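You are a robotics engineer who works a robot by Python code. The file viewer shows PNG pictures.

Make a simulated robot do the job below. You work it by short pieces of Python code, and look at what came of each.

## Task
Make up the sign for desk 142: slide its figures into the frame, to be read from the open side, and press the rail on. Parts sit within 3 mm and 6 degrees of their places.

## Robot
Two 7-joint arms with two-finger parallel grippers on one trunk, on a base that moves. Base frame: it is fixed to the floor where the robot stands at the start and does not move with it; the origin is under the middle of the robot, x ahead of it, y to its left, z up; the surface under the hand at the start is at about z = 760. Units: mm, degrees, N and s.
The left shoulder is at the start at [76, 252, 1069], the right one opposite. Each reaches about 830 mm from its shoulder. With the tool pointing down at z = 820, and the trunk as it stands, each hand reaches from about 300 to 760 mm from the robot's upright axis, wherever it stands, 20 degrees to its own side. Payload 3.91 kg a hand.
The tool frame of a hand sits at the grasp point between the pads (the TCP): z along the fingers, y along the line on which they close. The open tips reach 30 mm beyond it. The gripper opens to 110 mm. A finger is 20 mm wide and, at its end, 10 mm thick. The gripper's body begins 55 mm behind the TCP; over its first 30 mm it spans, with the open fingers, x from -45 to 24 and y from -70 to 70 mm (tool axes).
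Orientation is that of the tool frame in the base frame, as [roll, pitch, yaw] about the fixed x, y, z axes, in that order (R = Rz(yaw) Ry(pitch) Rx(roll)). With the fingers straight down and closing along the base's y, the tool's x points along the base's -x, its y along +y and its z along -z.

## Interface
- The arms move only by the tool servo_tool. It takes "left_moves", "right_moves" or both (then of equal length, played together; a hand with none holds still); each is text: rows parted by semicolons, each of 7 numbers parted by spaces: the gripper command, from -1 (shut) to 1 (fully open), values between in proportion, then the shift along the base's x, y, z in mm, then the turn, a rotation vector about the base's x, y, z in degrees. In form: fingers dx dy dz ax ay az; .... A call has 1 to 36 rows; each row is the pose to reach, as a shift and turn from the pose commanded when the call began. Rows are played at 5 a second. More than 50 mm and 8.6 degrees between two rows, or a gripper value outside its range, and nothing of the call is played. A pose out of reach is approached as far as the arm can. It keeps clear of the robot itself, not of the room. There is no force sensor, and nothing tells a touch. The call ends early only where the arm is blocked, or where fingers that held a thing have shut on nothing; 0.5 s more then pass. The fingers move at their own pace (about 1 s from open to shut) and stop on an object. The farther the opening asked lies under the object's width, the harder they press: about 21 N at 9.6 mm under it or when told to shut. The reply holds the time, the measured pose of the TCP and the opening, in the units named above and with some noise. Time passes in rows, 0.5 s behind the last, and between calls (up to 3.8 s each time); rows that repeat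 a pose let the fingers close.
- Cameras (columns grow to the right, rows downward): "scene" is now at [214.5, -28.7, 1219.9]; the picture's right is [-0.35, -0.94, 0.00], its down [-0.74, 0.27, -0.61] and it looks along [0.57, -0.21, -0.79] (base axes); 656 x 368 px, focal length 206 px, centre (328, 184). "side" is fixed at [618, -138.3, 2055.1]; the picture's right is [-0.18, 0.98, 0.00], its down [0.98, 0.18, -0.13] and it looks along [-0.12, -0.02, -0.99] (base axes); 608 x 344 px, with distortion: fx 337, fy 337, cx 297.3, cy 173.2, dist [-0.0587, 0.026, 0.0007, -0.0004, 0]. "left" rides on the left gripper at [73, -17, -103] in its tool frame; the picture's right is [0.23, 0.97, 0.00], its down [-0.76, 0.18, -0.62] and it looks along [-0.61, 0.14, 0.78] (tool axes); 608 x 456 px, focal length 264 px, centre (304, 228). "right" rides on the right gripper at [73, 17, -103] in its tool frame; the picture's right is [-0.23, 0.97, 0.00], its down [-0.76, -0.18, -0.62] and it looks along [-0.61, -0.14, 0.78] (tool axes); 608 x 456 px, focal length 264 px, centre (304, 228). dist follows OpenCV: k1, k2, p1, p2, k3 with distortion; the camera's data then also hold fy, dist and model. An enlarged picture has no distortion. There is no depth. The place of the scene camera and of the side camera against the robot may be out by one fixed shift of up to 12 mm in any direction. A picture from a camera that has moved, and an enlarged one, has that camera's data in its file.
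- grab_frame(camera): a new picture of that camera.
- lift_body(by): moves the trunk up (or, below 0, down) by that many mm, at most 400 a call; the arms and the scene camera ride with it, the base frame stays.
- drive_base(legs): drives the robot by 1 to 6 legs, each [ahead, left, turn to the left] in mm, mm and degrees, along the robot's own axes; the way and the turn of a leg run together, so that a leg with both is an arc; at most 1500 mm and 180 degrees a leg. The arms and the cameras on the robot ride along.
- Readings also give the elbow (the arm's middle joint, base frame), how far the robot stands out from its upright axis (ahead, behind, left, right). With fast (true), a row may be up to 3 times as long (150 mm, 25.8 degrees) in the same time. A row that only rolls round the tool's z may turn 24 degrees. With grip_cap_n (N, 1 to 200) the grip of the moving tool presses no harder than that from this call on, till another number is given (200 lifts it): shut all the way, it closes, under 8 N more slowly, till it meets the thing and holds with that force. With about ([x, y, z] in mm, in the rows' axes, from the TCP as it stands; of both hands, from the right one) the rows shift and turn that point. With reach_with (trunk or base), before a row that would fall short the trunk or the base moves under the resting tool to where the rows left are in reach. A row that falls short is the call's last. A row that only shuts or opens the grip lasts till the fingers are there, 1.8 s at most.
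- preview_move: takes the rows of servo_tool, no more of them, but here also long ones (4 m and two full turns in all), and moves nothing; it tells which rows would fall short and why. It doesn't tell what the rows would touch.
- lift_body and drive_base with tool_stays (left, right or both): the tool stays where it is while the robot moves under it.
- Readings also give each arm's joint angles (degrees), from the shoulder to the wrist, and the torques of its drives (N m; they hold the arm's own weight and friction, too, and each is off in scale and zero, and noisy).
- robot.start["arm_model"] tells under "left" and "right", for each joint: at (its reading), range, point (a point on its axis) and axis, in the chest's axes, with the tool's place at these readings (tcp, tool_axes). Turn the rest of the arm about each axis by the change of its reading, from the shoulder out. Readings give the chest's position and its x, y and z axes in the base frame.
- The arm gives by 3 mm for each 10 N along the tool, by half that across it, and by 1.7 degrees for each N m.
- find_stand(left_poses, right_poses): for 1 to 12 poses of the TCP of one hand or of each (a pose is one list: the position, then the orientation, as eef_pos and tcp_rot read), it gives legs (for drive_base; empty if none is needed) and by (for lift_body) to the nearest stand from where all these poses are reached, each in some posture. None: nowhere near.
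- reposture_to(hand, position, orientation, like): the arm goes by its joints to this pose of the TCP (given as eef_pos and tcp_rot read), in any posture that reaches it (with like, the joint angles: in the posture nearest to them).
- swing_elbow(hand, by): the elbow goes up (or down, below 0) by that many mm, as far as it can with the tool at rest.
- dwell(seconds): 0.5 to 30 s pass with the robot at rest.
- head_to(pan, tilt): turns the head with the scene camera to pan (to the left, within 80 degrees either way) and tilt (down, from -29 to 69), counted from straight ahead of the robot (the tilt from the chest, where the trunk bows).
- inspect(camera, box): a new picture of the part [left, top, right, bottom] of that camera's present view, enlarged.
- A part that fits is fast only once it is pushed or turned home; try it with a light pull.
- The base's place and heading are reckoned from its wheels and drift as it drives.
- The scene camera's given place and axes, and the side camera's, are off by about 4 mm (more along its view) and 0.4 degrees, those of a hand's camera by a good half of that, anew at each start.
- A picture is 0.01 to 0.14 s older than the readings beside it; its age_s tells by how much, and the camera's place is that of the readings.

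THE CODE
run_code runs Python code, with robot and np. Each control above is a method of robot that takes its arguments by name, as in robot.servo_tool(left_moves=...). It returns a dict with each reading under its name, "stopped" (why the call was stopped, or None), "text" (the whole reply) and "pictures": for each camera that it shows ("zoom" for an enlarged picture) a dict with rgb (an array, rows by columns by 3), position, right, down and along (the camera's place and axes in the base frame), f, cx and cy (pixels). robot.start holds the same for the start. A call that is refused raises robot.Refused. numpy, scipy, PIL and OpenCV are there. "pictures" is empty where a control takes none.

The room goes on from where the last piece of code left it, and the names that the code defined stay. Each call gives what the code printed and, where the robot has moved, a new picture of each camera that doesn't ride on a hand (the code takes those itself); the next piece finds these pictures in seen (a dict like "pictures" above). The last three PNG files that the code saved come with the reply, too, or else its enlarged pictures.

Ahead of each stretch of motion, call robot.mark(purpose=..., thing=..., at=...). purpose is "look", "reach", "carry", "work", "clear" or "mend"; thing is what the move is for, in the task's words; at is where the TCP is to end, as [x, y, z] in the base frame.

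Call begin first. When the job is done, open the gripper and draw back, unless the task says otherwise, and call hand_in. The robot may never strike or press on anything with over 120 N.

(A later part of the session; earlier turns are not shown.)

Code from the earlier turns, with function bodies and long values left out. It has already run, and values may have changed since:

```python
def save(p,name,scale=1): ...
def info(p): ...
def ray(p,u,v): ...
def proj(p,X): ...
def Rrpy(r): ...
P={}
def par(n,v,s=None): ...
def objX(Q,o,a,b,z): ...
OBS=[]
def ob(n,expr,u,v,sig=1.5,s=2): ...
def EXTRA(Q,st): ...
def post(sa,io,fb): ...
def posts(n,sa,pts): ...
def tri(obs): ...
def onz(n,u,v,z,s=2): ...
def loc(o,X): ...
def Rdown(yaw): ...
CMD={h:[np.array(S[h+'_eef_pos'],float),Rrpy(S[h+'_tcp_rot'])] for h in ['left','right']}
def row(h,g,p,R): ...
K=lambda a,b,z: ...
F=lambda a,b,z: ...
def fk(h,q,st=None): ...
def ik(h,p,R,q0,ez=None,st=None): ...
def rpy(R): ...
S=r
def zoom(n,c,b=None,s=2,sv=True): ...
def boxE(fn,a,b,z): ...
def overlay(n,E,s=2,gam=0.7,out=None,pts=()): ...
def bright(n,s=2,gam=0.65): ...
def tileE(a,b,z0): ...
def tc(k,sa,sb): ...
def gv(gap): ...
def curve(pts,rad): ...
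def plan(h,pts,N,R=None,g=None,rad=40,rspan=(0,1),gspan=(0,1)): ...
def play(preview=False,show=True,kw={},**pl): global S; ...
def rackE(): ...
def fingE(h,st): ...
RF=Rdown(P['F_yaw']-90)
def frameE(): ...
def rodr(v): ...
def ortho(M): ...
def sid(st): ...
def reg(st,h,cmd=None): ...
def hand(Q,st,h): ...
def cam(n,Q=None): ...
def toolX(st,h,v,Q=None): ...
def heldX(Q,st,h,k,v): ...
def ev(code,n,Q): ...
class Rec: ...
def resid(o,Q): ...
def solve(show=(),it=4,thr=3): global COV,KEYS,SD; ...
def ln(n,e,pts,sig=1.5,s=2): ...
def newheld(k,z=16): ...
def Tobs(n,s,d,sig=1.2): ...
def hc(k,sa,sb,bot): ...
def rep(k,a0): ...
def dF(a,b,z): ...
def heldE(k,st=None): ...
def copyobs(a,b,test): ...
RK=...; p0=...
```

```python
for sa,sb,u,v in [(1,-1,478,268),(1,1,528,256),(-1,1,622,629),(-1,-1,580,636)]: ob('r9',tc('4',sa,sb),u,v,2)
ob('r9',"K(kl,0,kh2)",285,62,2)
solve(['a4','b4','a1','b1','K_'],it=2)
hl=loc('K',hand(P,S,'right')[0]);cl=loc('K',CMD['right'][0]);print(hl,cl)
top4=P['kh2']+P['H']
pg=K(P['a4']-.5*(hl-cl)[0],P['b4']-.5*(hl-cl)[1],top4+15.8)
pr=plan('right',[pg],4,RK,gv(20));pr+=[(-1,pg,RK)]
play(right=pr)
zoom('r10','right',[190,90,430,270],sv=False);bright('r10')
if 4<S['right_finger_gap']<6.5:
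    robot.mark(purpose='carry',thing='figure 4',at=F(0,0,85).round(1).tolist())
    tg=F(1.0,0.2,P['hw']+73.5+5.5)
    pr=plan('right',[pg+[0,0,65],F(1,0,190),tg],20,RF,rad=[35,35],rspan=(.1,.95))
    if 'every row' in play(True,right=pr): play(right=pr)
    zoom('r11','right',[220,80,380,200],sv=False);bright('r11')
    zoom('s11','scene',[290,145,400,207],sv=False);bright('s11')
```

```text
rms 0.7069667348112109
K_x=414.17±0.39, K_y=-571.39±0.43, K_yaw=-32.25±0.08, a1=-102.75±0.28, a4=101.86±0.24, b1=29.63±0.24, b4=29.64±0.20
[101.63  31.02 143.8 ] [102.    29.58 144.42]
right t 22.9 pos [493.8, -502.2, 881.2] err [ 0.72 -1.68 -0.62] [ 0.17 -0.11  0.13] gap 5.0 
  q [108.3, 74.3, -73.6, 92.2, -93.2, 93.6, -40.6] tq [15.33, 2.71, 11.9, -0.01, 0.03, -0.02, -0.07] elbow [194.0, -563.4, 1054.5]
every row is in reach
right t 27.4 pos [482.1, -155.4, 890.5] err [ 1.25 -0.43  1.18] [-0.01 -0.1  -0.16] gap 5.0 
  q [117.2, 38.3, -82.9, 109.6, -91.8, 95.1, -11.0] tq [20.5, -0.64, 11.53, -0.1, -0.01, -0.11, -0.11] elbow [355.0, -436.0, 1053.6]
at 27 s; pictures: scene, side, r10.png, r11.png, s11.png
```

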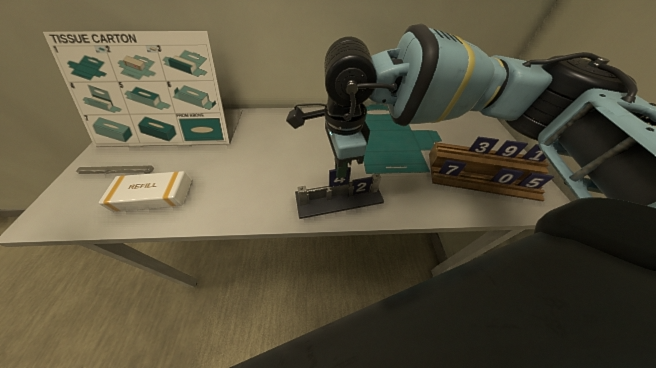

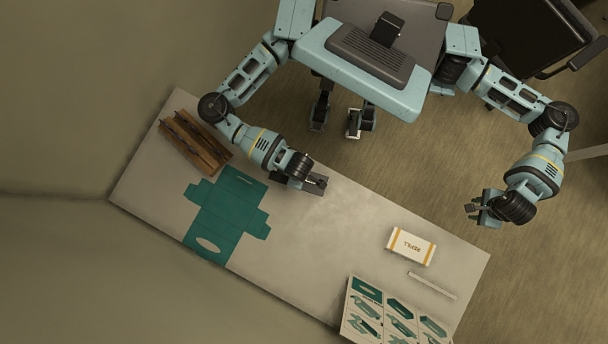

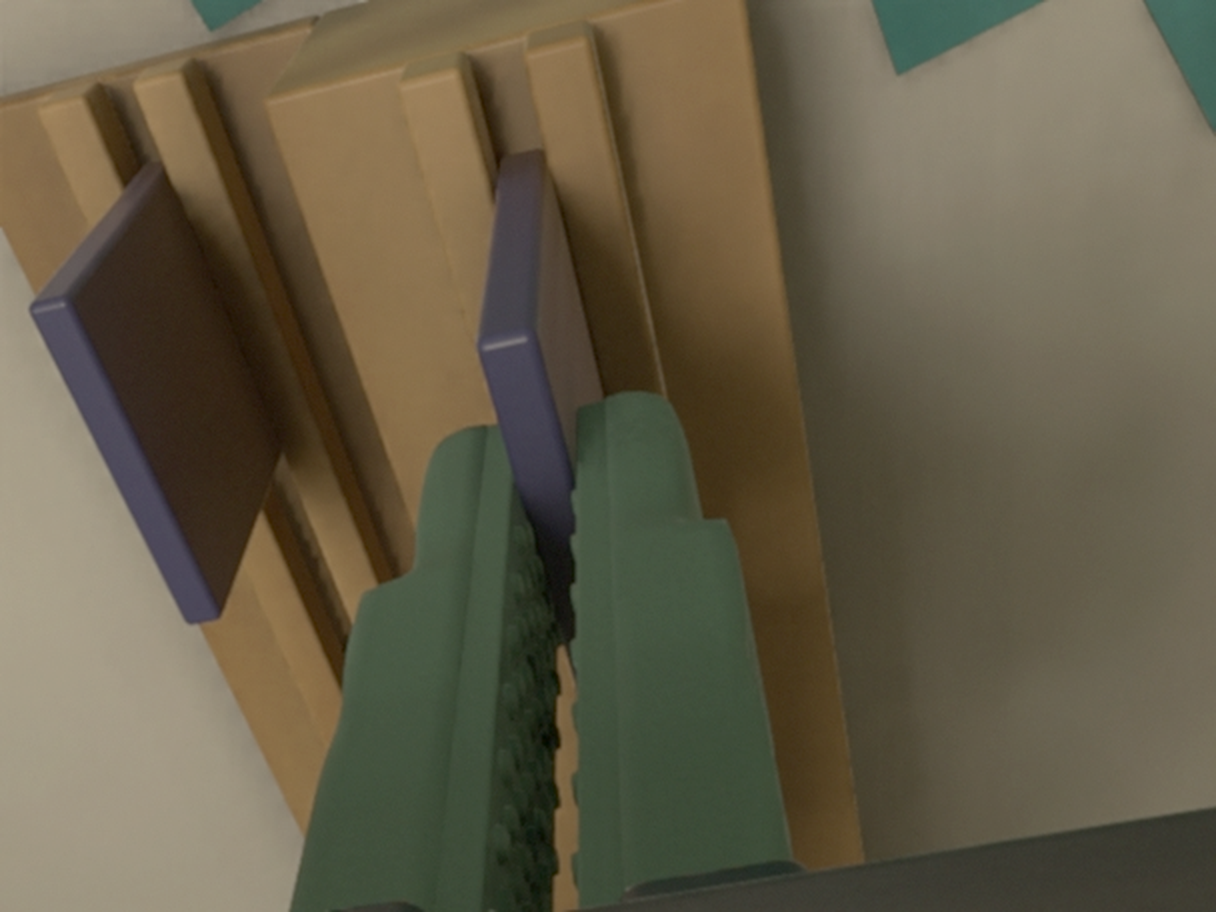

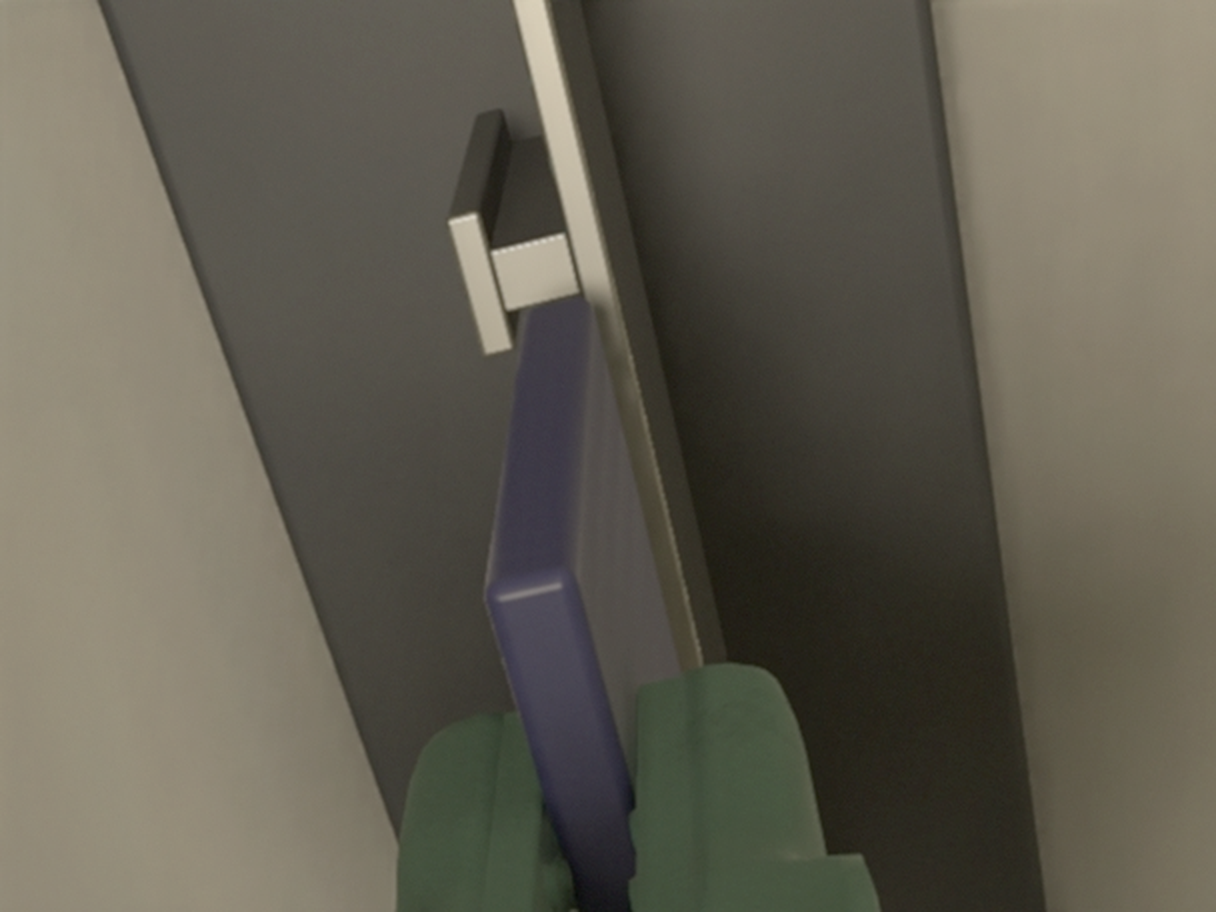

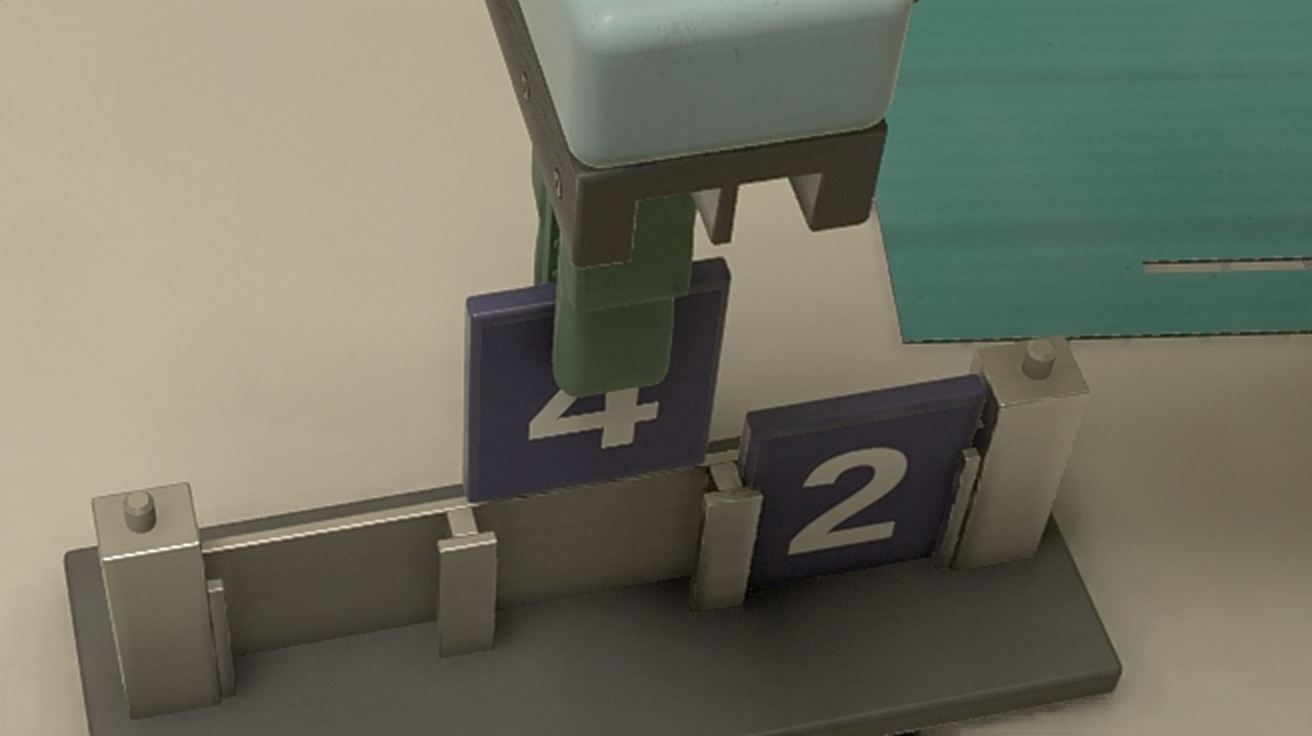

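```python
newheld('h4',15)
Tobs('r11',1,{'lf+':(448,221),'lb+':(478,213),'lf-':(485,355),'lb-':(512,348),'df+':(490,252),'db+':(565,233),'db-':(580,292),'df-':(505,311),'Bf+':(476,115),'Bb+':(502,108)})
ln('r11',"F(-80,sb,hw),F(80,sb,hw)",[(514,4)]);ln('r11',"F(-80,wb,hw),F(80,wb,hw)",[(548,4),(702,660)])
for sa,sb,bot,u,v in [(1,-1,0,485,597),(1,1,0,574,576)]: ob('r11',hc('h4',sa,sb,bot),u,v,2)
ob('r11',hc('h4',1,-1,1),527,310,3);ob('r11',hc('h4',1,1,1),590,296,3)
ln('r11',hc('h4',1,1,1)+','+hc('h4',-1,1,1),[(595,310),(681,672)])
for sa,sb,bot,u,v in [(1,1,0,465,297),(-1,1,0,724,256),(-1,-1,0,732,274),(1,-1,1,468,504),(-1,-1,1,704,466),(1,1,1,462,486),(1,-1,0,471,316)]: ob('s11',hc('h4',sa,sb,bot),u,v,1.5)
copyobs('s5','s11',lambda e:'HT' not in e)
solve(['W','TH','sf','sb','hb','H'],it=3);rep('h4',0)
```

```text
rms 0.7065444132602291
H=57.87±0.19, TH=2.78±0.03, W=24.74±0.05, hb=11.80±0.43, sb=3.63±0.11, sf=-3.19±0.11
bottom 1 [26.95  2.23 58.16] top [ 26.87   2.13 116.03]
bottom -1 [-22.54   2.13  58.1 ] top [-22.61   2.03 115.97]
bottom centre [ 2.21  2.18 58.13] slot 0.0 0.21772662271115362 hw 51.6348197062386 hb 11.798047870911832 hand [  1.66   1.97 130.85] cmd [  1.21   0.39 130.44] [0.46, 0.1, 14.86, -0.06, 0.01, -0.03]
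at 27 s; pictures: none, as the robot has not moved
```

```python
play(right=plan('right',[CMD['right'][0]+dF(-2.2,-1.8,-4.5)],3))
zoom('r12','right',[220,80,380,200],sv=False);bright('r12')
zoom('s12','scene',[290,145,400,207],sv=False);bright('s12')
```

```text
right t 28.3 pos [480.2, -157.6, 885.3] err [ 1.44 -0.7   0.48] [ 0.    0.   -0.06] gap 5.0 
  q [116.7, 38.8, -83.2, 110.3, -92.3, 94.7, -10.9] tq [20.51, 0.49, 11.54, 0.34, -0.02, -0.11, -0.08] elbow [352.1, -435.7, 1048.6]
at 28 s; pictures: scene, side, r12.png, s12.png
```

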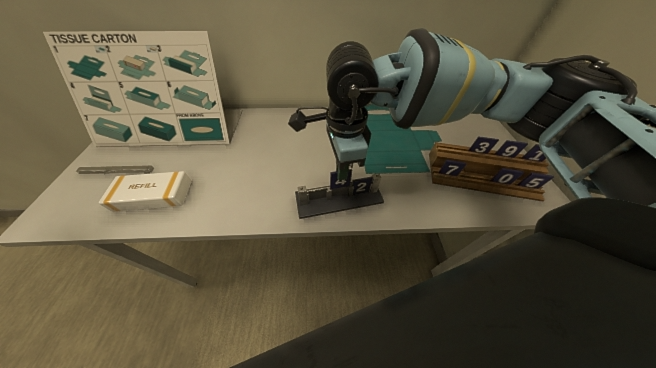

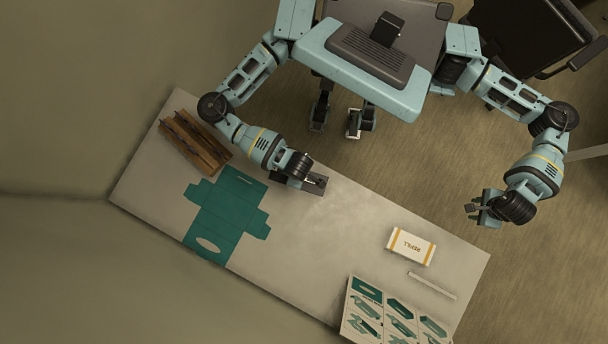

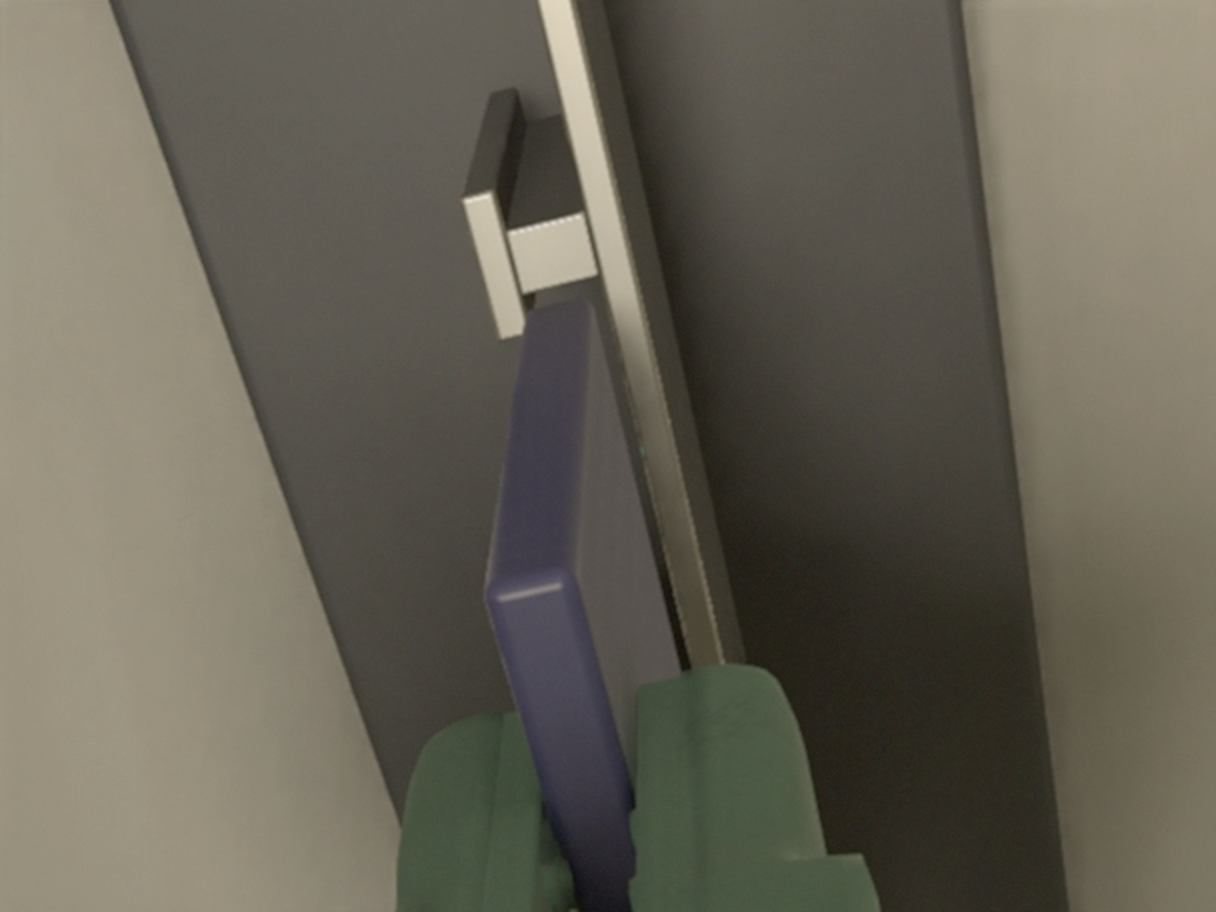

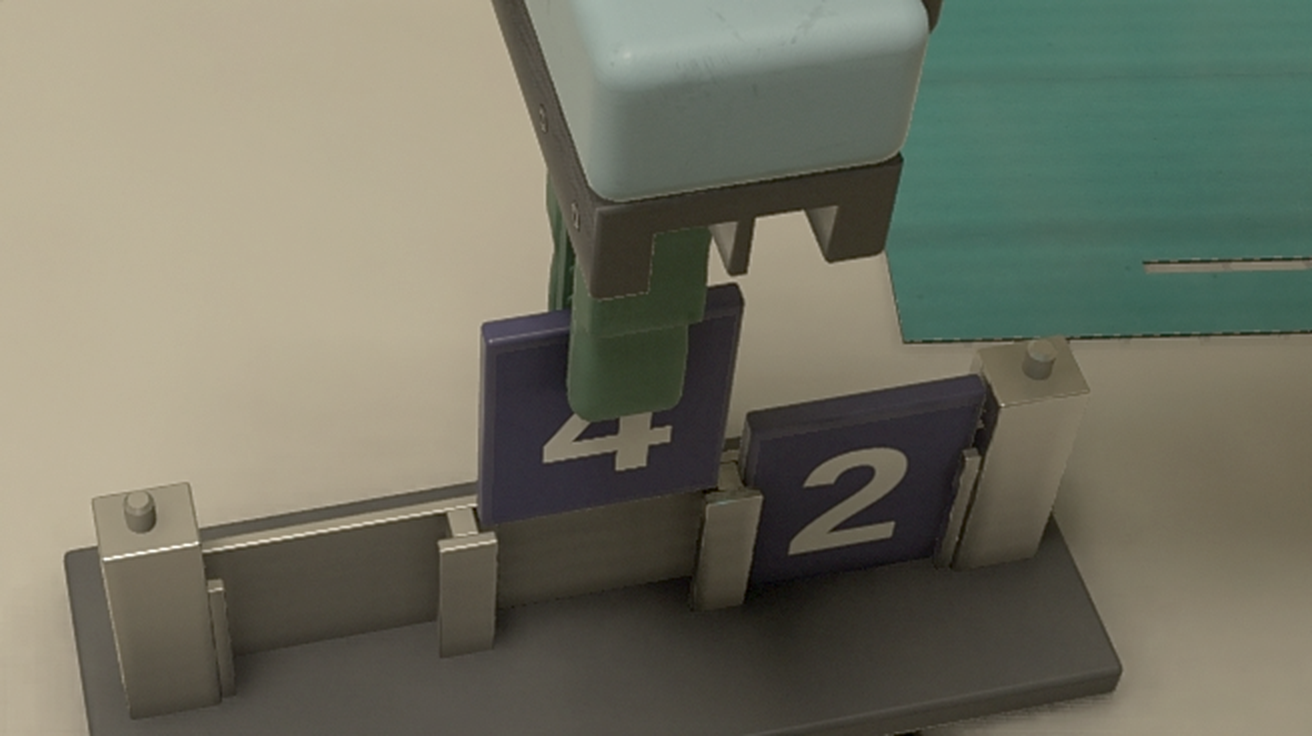

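```python
copyobs('r11','r12',lambda e:'HT' in e);copyobs('s5','s12',lambda e:'HT' not in e)
Tobs('r12',1,{'lf+':(462,200),'lb+':(493,191),'lf-':(501,339),'df+':(506,232),'db+':(583,213),'db-':(598,274),'df-':(522,293),'Bf+':(490,94),'Bb+':(517,87)})
ln('r12',"F(-80,sb,hw),F(80,sb,hw)",[(538,4),(691,665)]);ln('r12',"F(-80,wb,hw),F(80,wb,hw)",[(572,4),(724,660)])
for sa,sb,bot,u,v in [(1,1,0,480,323),(-1,1,0,738,282),(-1,-1,0,746,300),(1,-1,1,482,526),(-1,-1,1,717,488),(1,1,1,476,508),(1,-1,0,486,342)]: ob('s12',hc('h4',sa,sb,bot),u,v,1.5)
solve(['W','TH','sf','sb','hb','H'],it=2);rep('h4',0)
```

```text
rms 0.703487622460809
H=57.89±0.18, TH=2.77±0.03, W=24.76±0.05, hb=11.80±0.41, sb=3.64±0.11, sf=-3.16±0.10
bottom 1 [24.46 -0.11 52.83] top [ 24.37  -0.13 110.72]
bottom -1 [-25.05  -0.19  52.75] top [-25.14  -0.2  110.64]
bottom centre [-0.29 -0.15 52.79] slot 0.0 0.23805396996966088 hw 51.61234099160385 hb 11.801815097377945 hand [ -0.9   -0.25 125.45] cmd [ -0.97  -1.43 125.97] [0.48, 0.11, 14.77, -0.08, -0.02, -0.01]
at 28 s; pictures: none, as the robot has not moved
```

```python
robot.mark(purpose='work',thing='figure 4',at=F(0,0,85).round(1).tolist())
p0=CMD['right'][0]
play(right=[(-1,p0+dF(.3,b,z),RF) for b,z in [(.35,-.1),(.35,-.7),(.35,-2),(.35,-4),(.35,-6.5)]])
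zoom('r13','right',[220,80,380,200],sv=False);bright('r13')
zoom('s13','scene',[290,145,400,207],sv=False);bright('s13')
```

```text
right t 29.6 pos [479.3, -154.4, 878.5] err [0.15 2.25 0.18] [-0.03 -0.2  -0.06] gap 5.0 
  q [116.1, 38.7, -83.6, 110.5, -93.4, 94.2, -10.6] tq [20.27, -0.99, 10.98, 0.52, 0.54, -0.05, -0.01] elbow [355.5, -437.3, 1047.2]
at 30 s; pictures: scene, side, r13.png, s13.png
```

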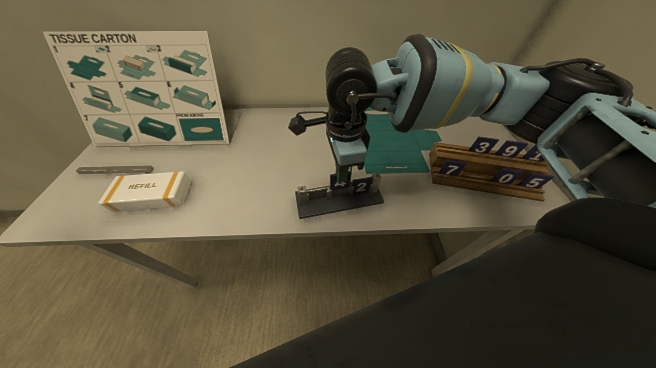

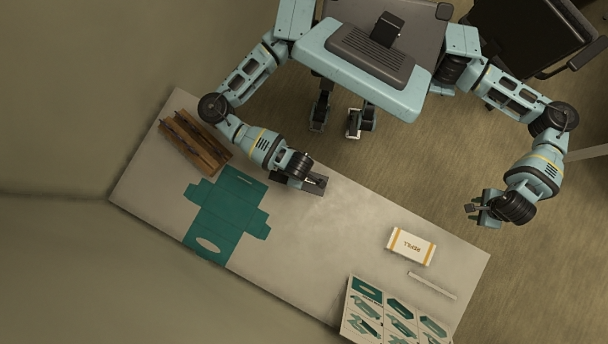

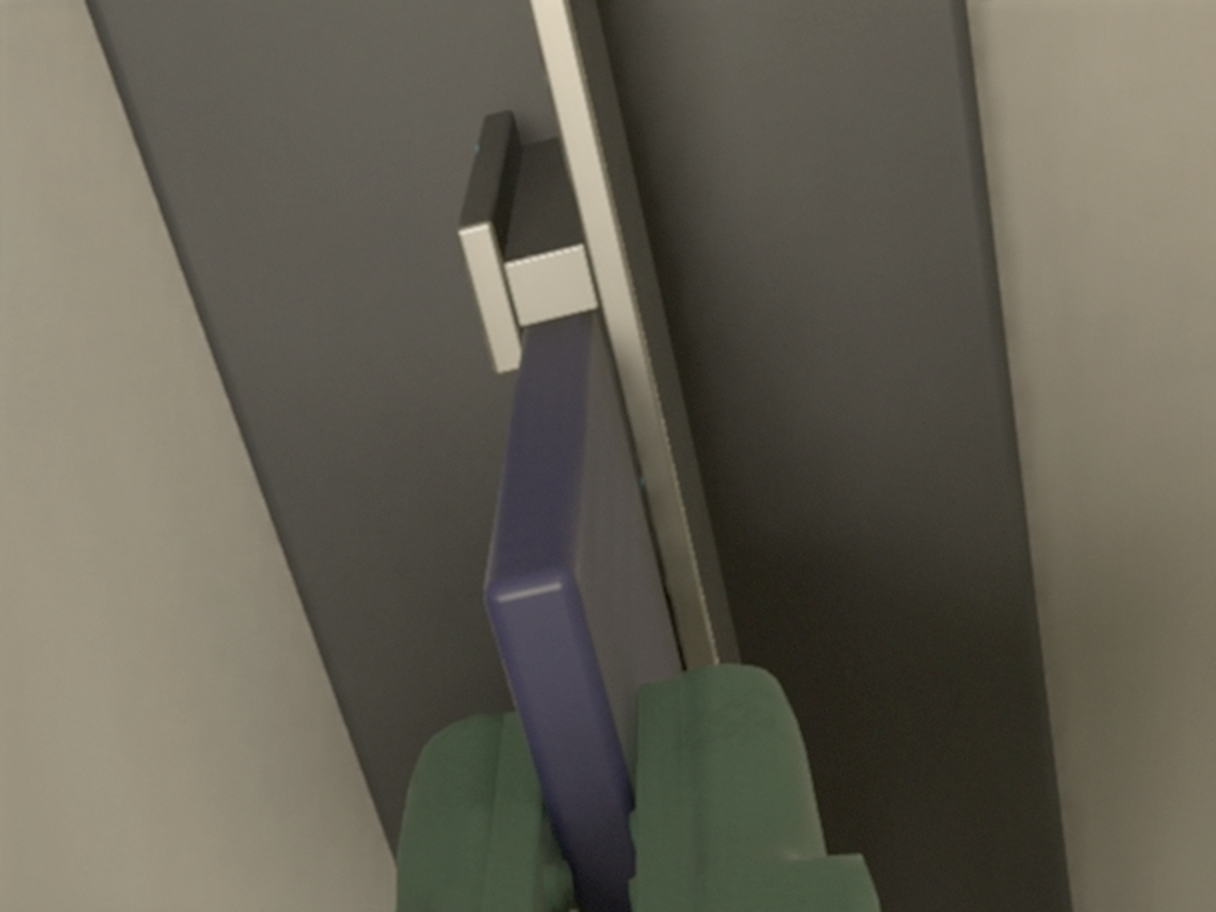

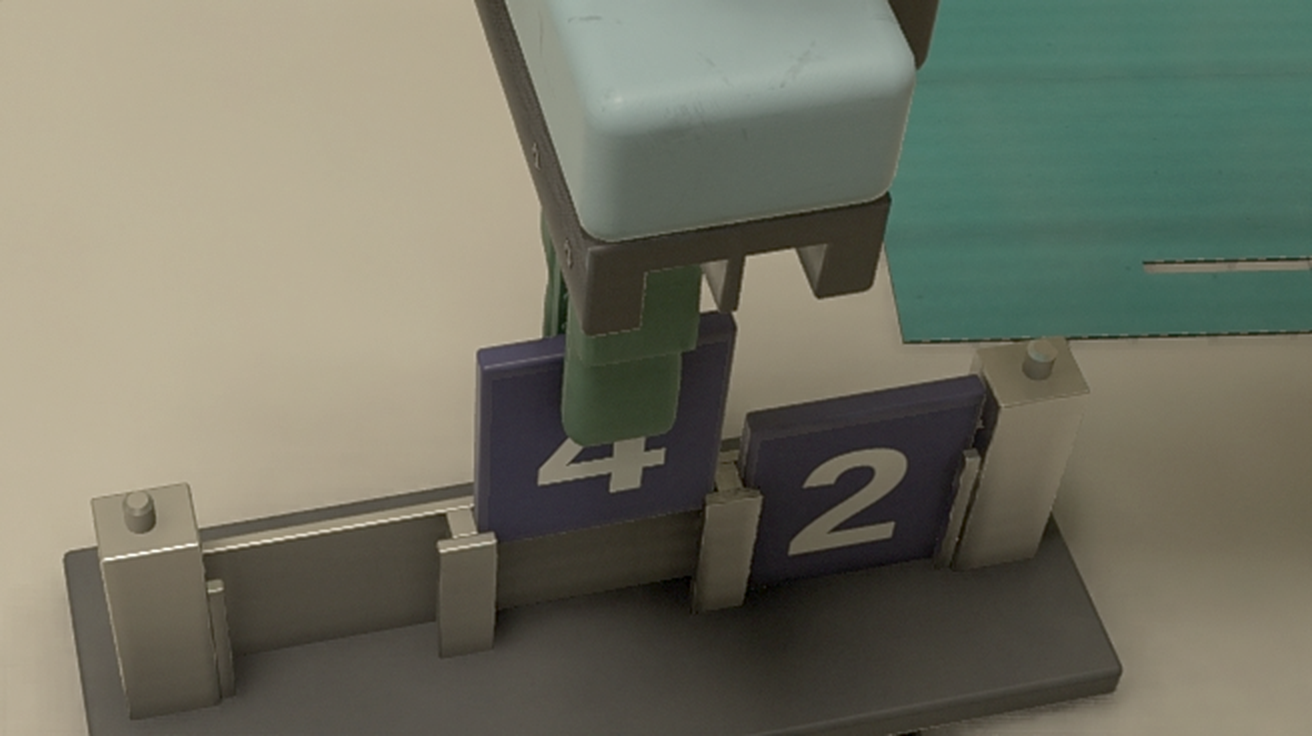

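```python
play(right=plan('right',[CMD['right'][0]+dF(0,.1,-34.2)],6))
zoom('r14','right',[220,80,380,200],sv=False);bright('r14')
if abs(S['right_eef_pos'][2]-CMD['right'][0][2])<2.5 and not S['stopped']:
    robot.mark(purpose='clear',thing='figure 4',at=(CMD['right'][0]+[0,0,30]).round(1).tolist())
    p0=CMD['right'][0]
    play(right=[(gv(26),p0,RF)])
    RK=Rdown(P['K_yaw']-90);top4=P['kh2']+P['H']
    robot.mark(purpose='reach',thing='figure 1',at=K(P['a1'],P['b1'],top4+15.5).round(1).tolist())
    pr=plan('right',[p0+[0,0,95],K(P['a1'],P['b1'],top4+85),K(P['a1'],P['b1'],top4+37)],23,RK,rad=[60,35],rspan=(.08,.9))
    if 'every row' in play(True,right=pr): play(right=pr)
    zoom('r15','right',[190,90,430,270],sv=False);bright('r15')
    zoom('s15','scene',[290,155,400,217],sv=False);bright('s15')
```

```text
right t 31.2 pos [480.0, -157.0, 843.8] err [ 0.75 -0.34 -0.32] [ 0.09 -0.11 -0.06] gap 5.0 
  q [112.6, 38.9, -85.3, 110.1, -97.1, 91.3, -11.2] tq [19.05, -0.53, 10.71, 1.26, 0.52, 0.04, -0.02] elbow [348.9, -437.9, 1029.2]
right t 31.8 pos [479.7, -155.9, 843.8] err [ 0.45  0.76 -0.32] [ 0.09 -0.11 -0.06] gap 25.9 
  q [112.6, 38.9, -85.4, 110.3, -97.1, 91.3, -11.1] tq [20.65, 0.45, 11.62, 0.21, 0.08, -0.01, -0.09] elbow [348.9, -437.9, 1029.2]
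every row is in reach
right t 36.8 pos [384.2, -673.8, 900.9] err [-0.29  0.19 -2.23] [-0.22  0.02  0.13] gap 25.9 
  q [106.0, 93.0, -72.1, 82.0, -89.6, 92.3, -68.9] tq [8.53, 5.72, 11.45, 0.11, 0.05, -0.1, -0.05] elbow [91.3, -586.0, 1079.0]
at 37 s; pictures: scene, side, r14.png, r15.png, s15.png
```

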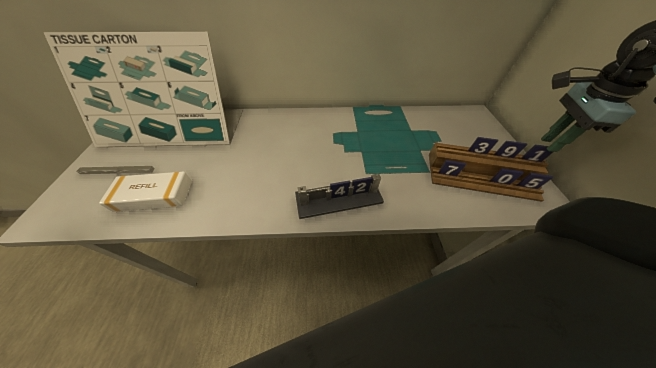

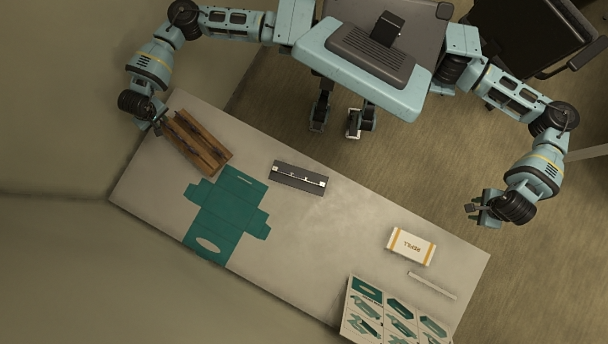

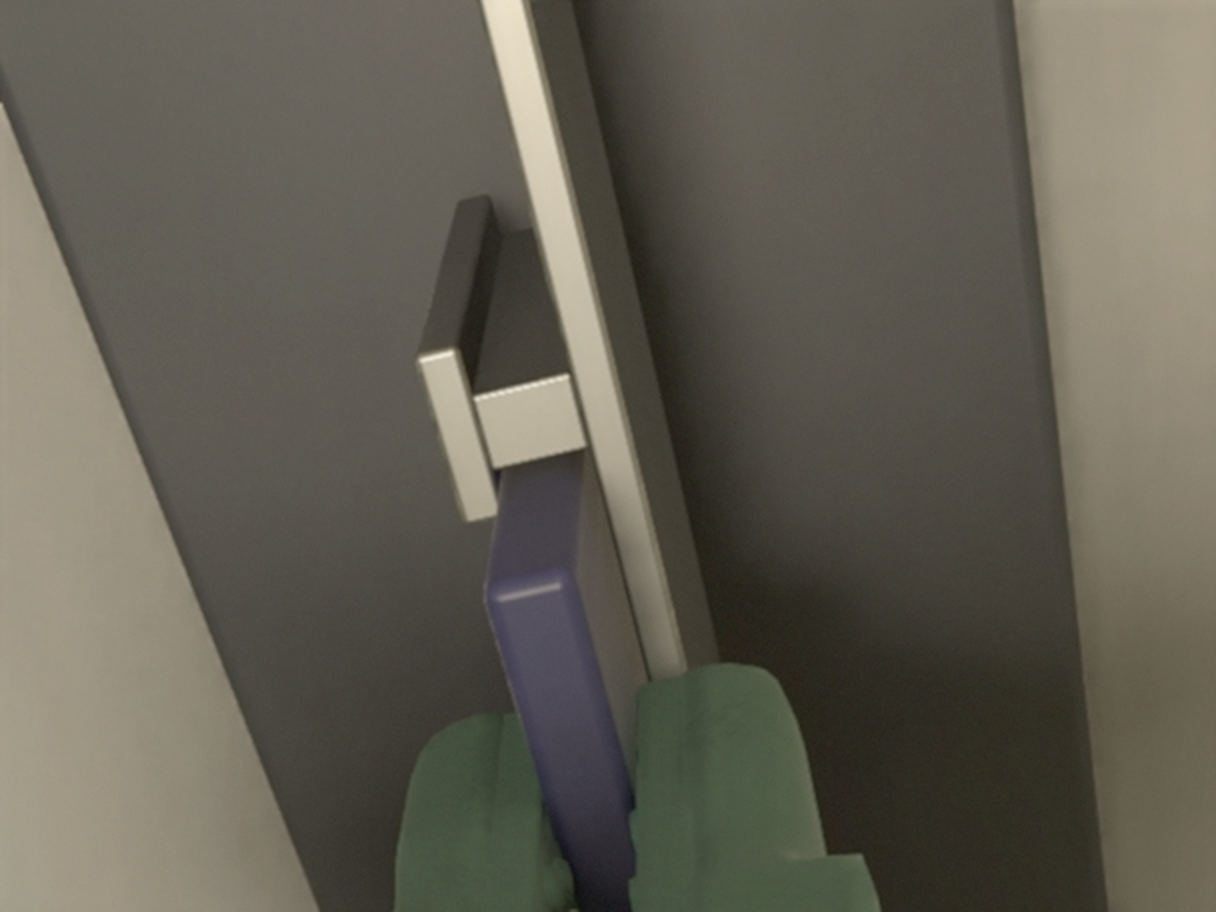

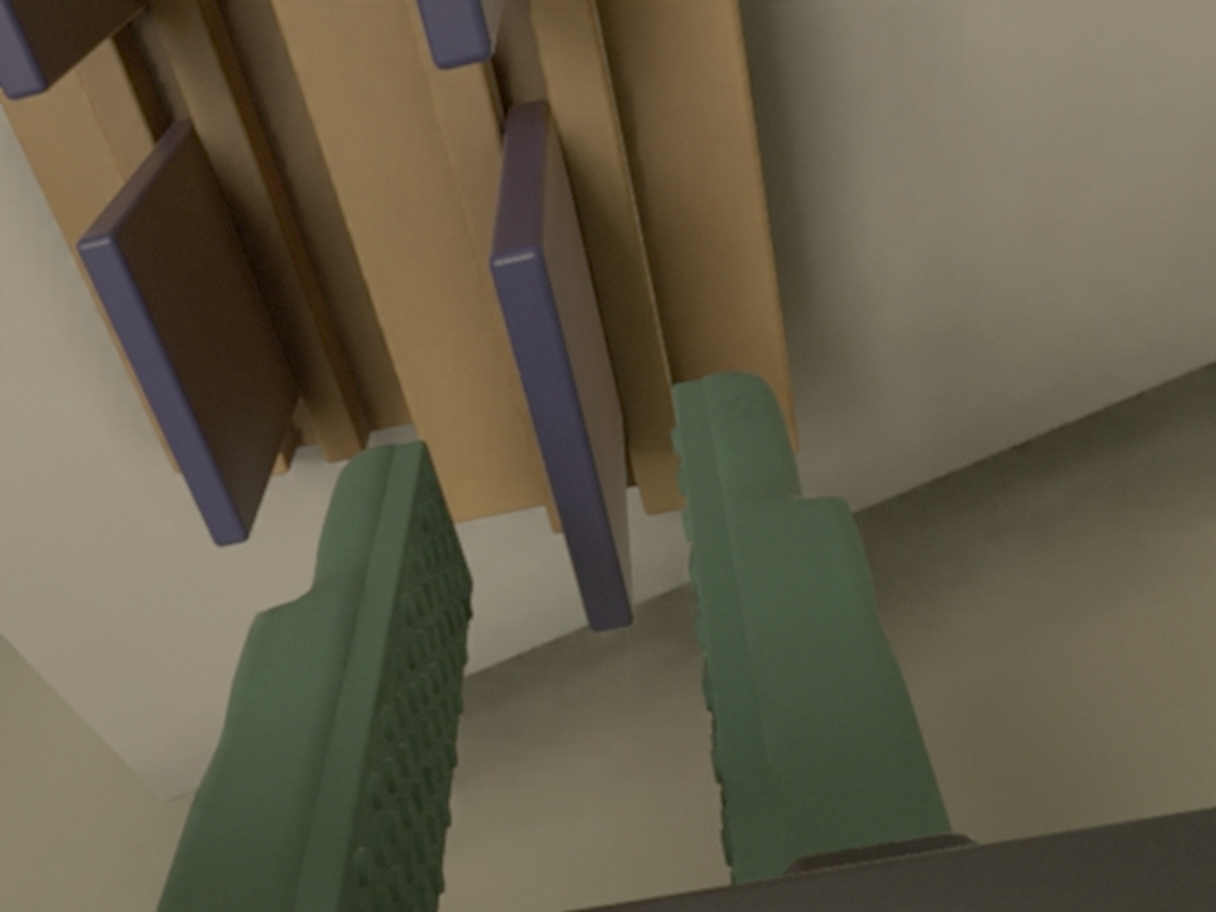

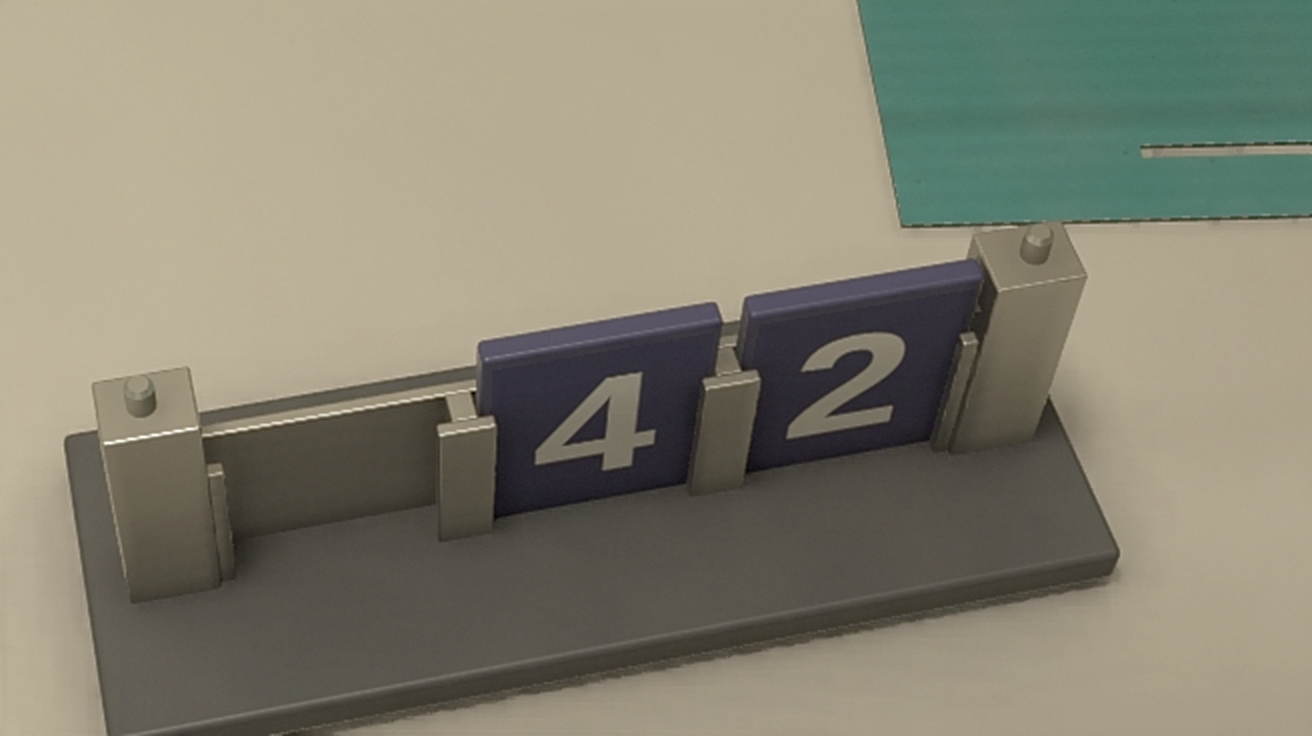

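```python
pg=CMD['right'][0]+K(0,.1,-20.7)-K(0,0,0)
pr=plan('right',[pg],4,RK,gv(20));pr+=[(-1,pg,RK)]
play(right=pr)
if 4<S['right_finger_gap']<6.5:
    robot.mark(purpose='carry',thing='figure 1',at=F(56,0,85).round(1).tolist())
    tg=F(52.8,-0.8,P['hw']+73.5+5.5)
    pr=plan('right',[pg+[0,0,95],F(52.8,-.8,205),tg],27,RF,rad=[30,35],rspan=(.12,.9))
    if 'every row' in play(True,right=pr): play(right=pr)
    zoom('r16','right',[220,80,380,200],sv=False);bright('r16')
    zoom('s16','scene',[290,145,400,207],sv=False);bright('s16')
```

```text
right t 38.4 pos [386.0, -674.0, 882.7] err [1.42 0.05 0.27] [-0.17  0.11  0.13] gap 5.0 
  q [104.1, 92.8, -73.5, 81.7, -89.1, 89.1, -69.0] tq [8.67, 5.79, 11.57, -0.27, 0.01, -0.04, -0.06] elbow [91.9, -585.2, 1074.0]
every row is in reach
right t 44.2 pos [486.5, -103.8, 890.1] err [-0.26 -0.08  0.64] [-0.17  0.23  0.14] gap 4.9 
  q [117.8, 29.8, -85.3, 104.7, -92.1, 93.8, -7.6] tq [22.53, 0.14, 12.23, 0.25, 0.08, 0.06, -0.02] elbow [377.3, -392.1, 1058.9]
at 44 s; pictures: scene, side, r16.png, s16.png
```

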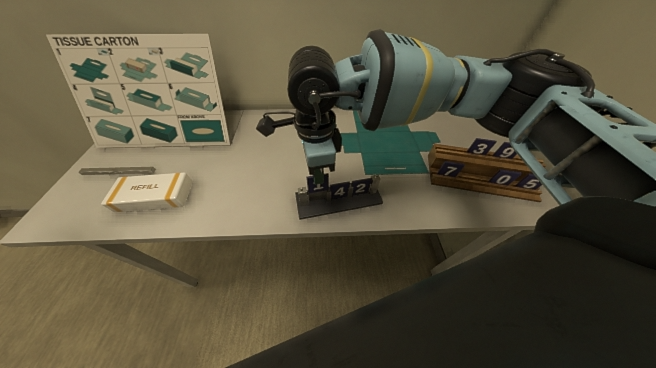

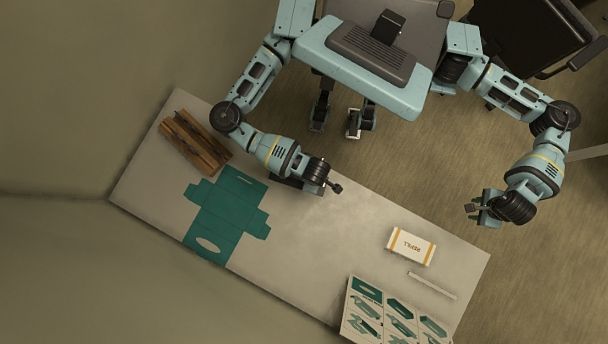

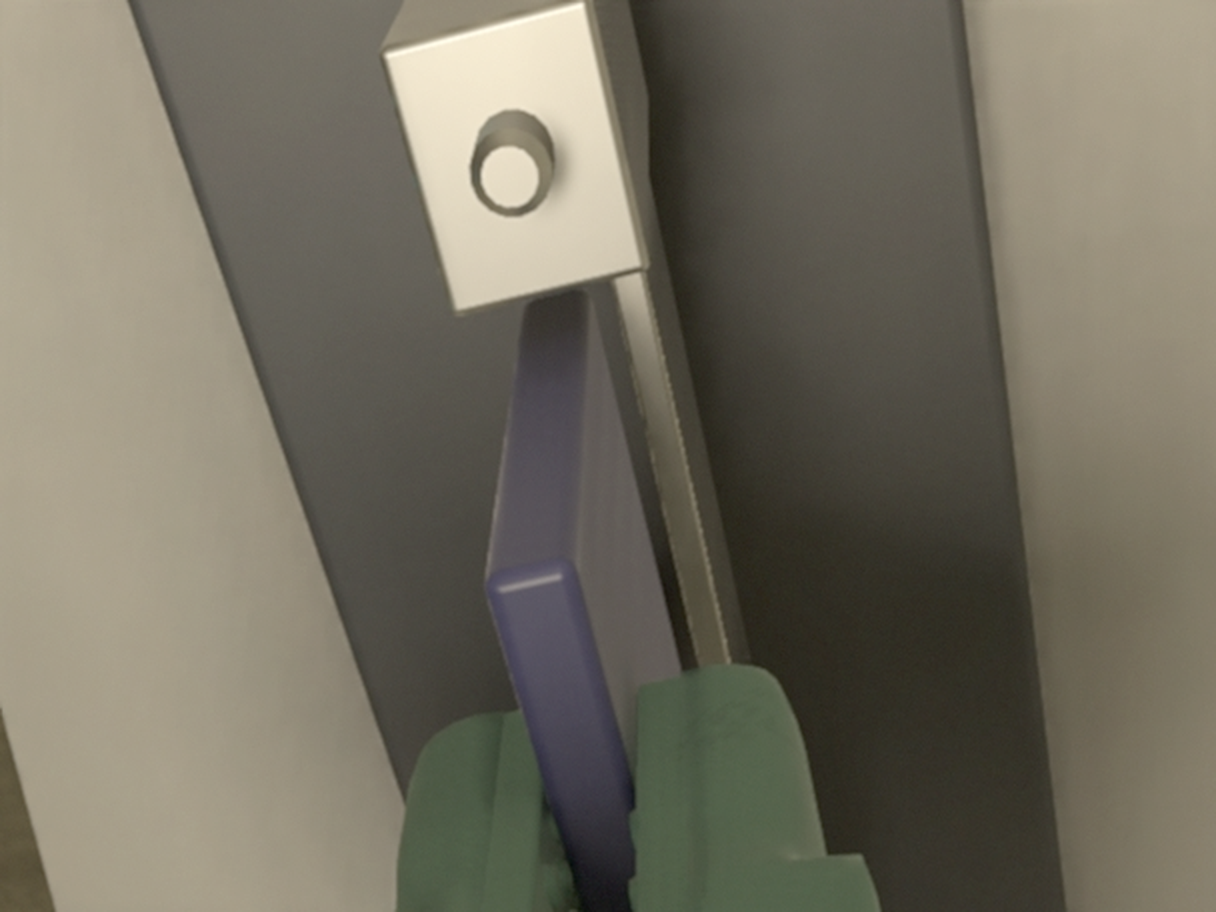

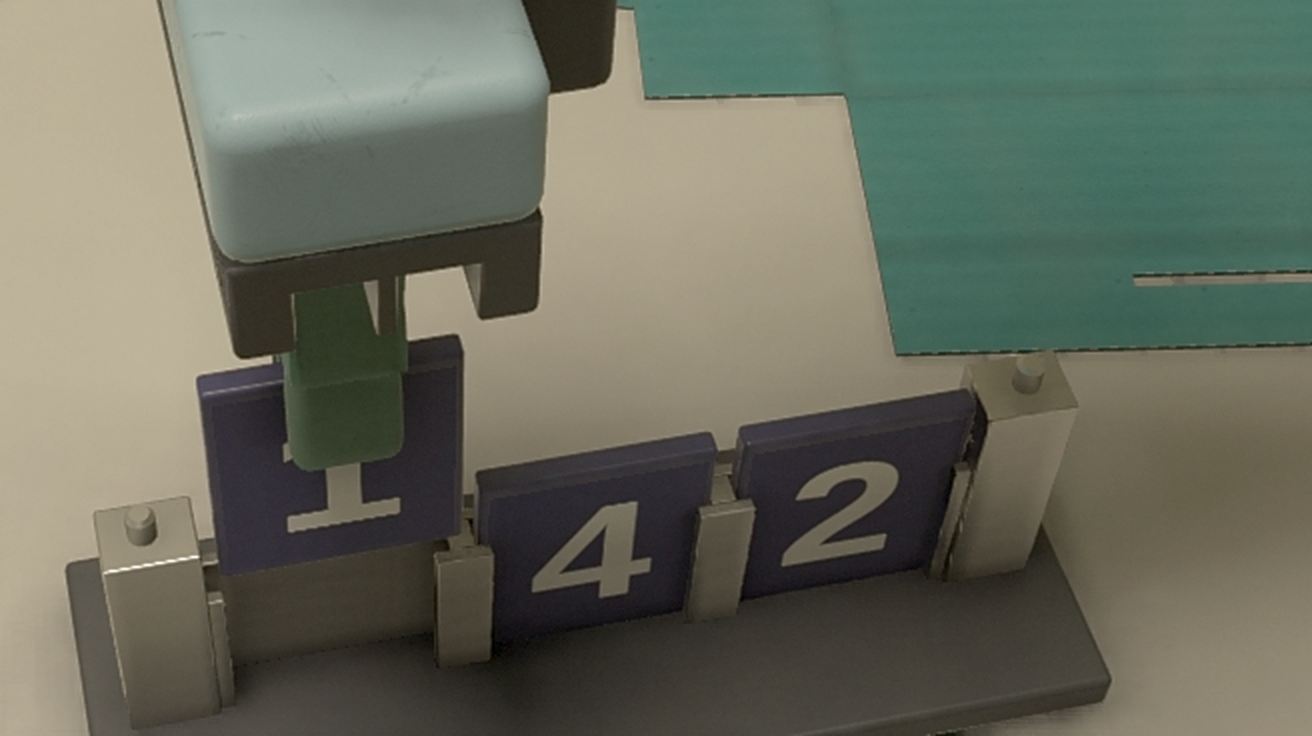

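```python
print(S['chest position'],S['robot x, y, heading'])
newheld('h1',15)
posts('r16',1,[(381,50),(455,316),(648,269),(587,0)]);ob('r16',"F(pa,0,hg)",509,177)
ln('r16',"F(-80,sb,hw),F(80,sb,hw)",[(611,282),(698,664)]);ln('r16',"F(-80,wb,hw),F(80,wb,hw)",[(644,280),(730,660)])
for sa,sb,bot,u,v in [(1,-1,0,485,588),(1,1,0,576,567)]: ob('r16',hc('h1',sa,sb,bot),u,v,2)
ob('r16',hc('h1',1,-1,1),524,303,3);ob('r16',hc('h1',1,1,1),588,288,3)
ln('r16',hc('h1',1,1,1)+','+hc('h1',-1,1,1),[(594,310),(682,672)])
for sa,sb,bot,u,v in [(1,1,0,195,376),(-1,1,0,458,334),(-1,-1,0,464,352),(1,-1,1,222,577),(-1,-1,1,461,537),(1,-1,0,198,395)]: ob('s16',hc('h1',sa,sb,bot),u,v,1.5)
Tobs('s16',-1,{'lf+':(700,517),'lf-':(754,508),'Bf+':(687,623),'Bf-':(738,615)});Tobs('s16',1,{'lf+':(437,563),'lf-':(493,554),'Bf+':(438,668),'Bf-':(491,660)})
posts('s16',1,[(105,573),(200,557),(190,497),(94,512)]);posts('s16',-1,[(1079,406),(994,420),None,(1054,351)])
solve(['W','TH','sf','sb','hb','H','p','hp','hg'],it=3);rep('h1',1)
```

```text
[58.0, 0.3, 1087.6] [-0.8, -1.5, -0.1]
rms 0.7640427545494002
  out lframe F(-1*pa,0,hg) [3.08 2.14]
  out r16 F(pa,0,hg) [2.56 6.17]
H=57.87±0.18, TH=2.77±0.02, W=24.74±0.04, hb=11.93±0.40, hg=76.86±0.42, hp=70.25±0.37, pa=91.44±0.11, pd=7.56±0.04, pw=9.44±0.03, sb=3.49±0.07, sf=-3.30±0.07
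bottom 1 [77.88 -0.89 56.37] top [ 77.84  -0.72 114.24]
bottom -1 [28.4  -0.78 56.33] top [ 28.35  -0.61 114.21]
bottom centre [53.14 -0.84 56.35] slot 56.082020601260226 0.09263411791344334 hw 51.74487515894914 hb 11.926846371959606 hand [ 52.29  -0.78 129.62] cmd [ 52.74  -0.76 130.43] [0.85, 0.16, 15.39, 0.01, 0.21, 0.03]
at 44 s; pictures: none, as the robot has not moved
```

```python
par('pga',91.6,2)
for i,o in enumerate(OBS):
    if o[1].endswith('pa,0,hg)'): e=o[1].replace('pa,0,hg','pga,0,hg');OBS[i]=(o[0],e,compile(e,'e','eval'))+o[3:]
play(right=plan('right',[CMD['right'][0]+dF(2.7,.8,-2.6)],3))
zoom('r17','right',[220,80,380,200],sv=False);bright('r17')
zoom('s17','scene',[290,145,400,207],sv=False);bright('s17')
```

```text
right t 45.0 pos [486.7, -102.0, 886.7] err [-1.22 -0.85 -0.16] [-0.17  0.23  0.14] gap 4.9 
  q [117.6, 29.3, -85.5, 104.2, -92.3, 93.6, -7.7] tq [21.49, -0.57, 11.67, -0.07, 0.02, -0.05, -0.1] elbow [379.5, -388.1, 1060.0]
at 45 s; pictures: scene, side, r17.png, s17.png
```

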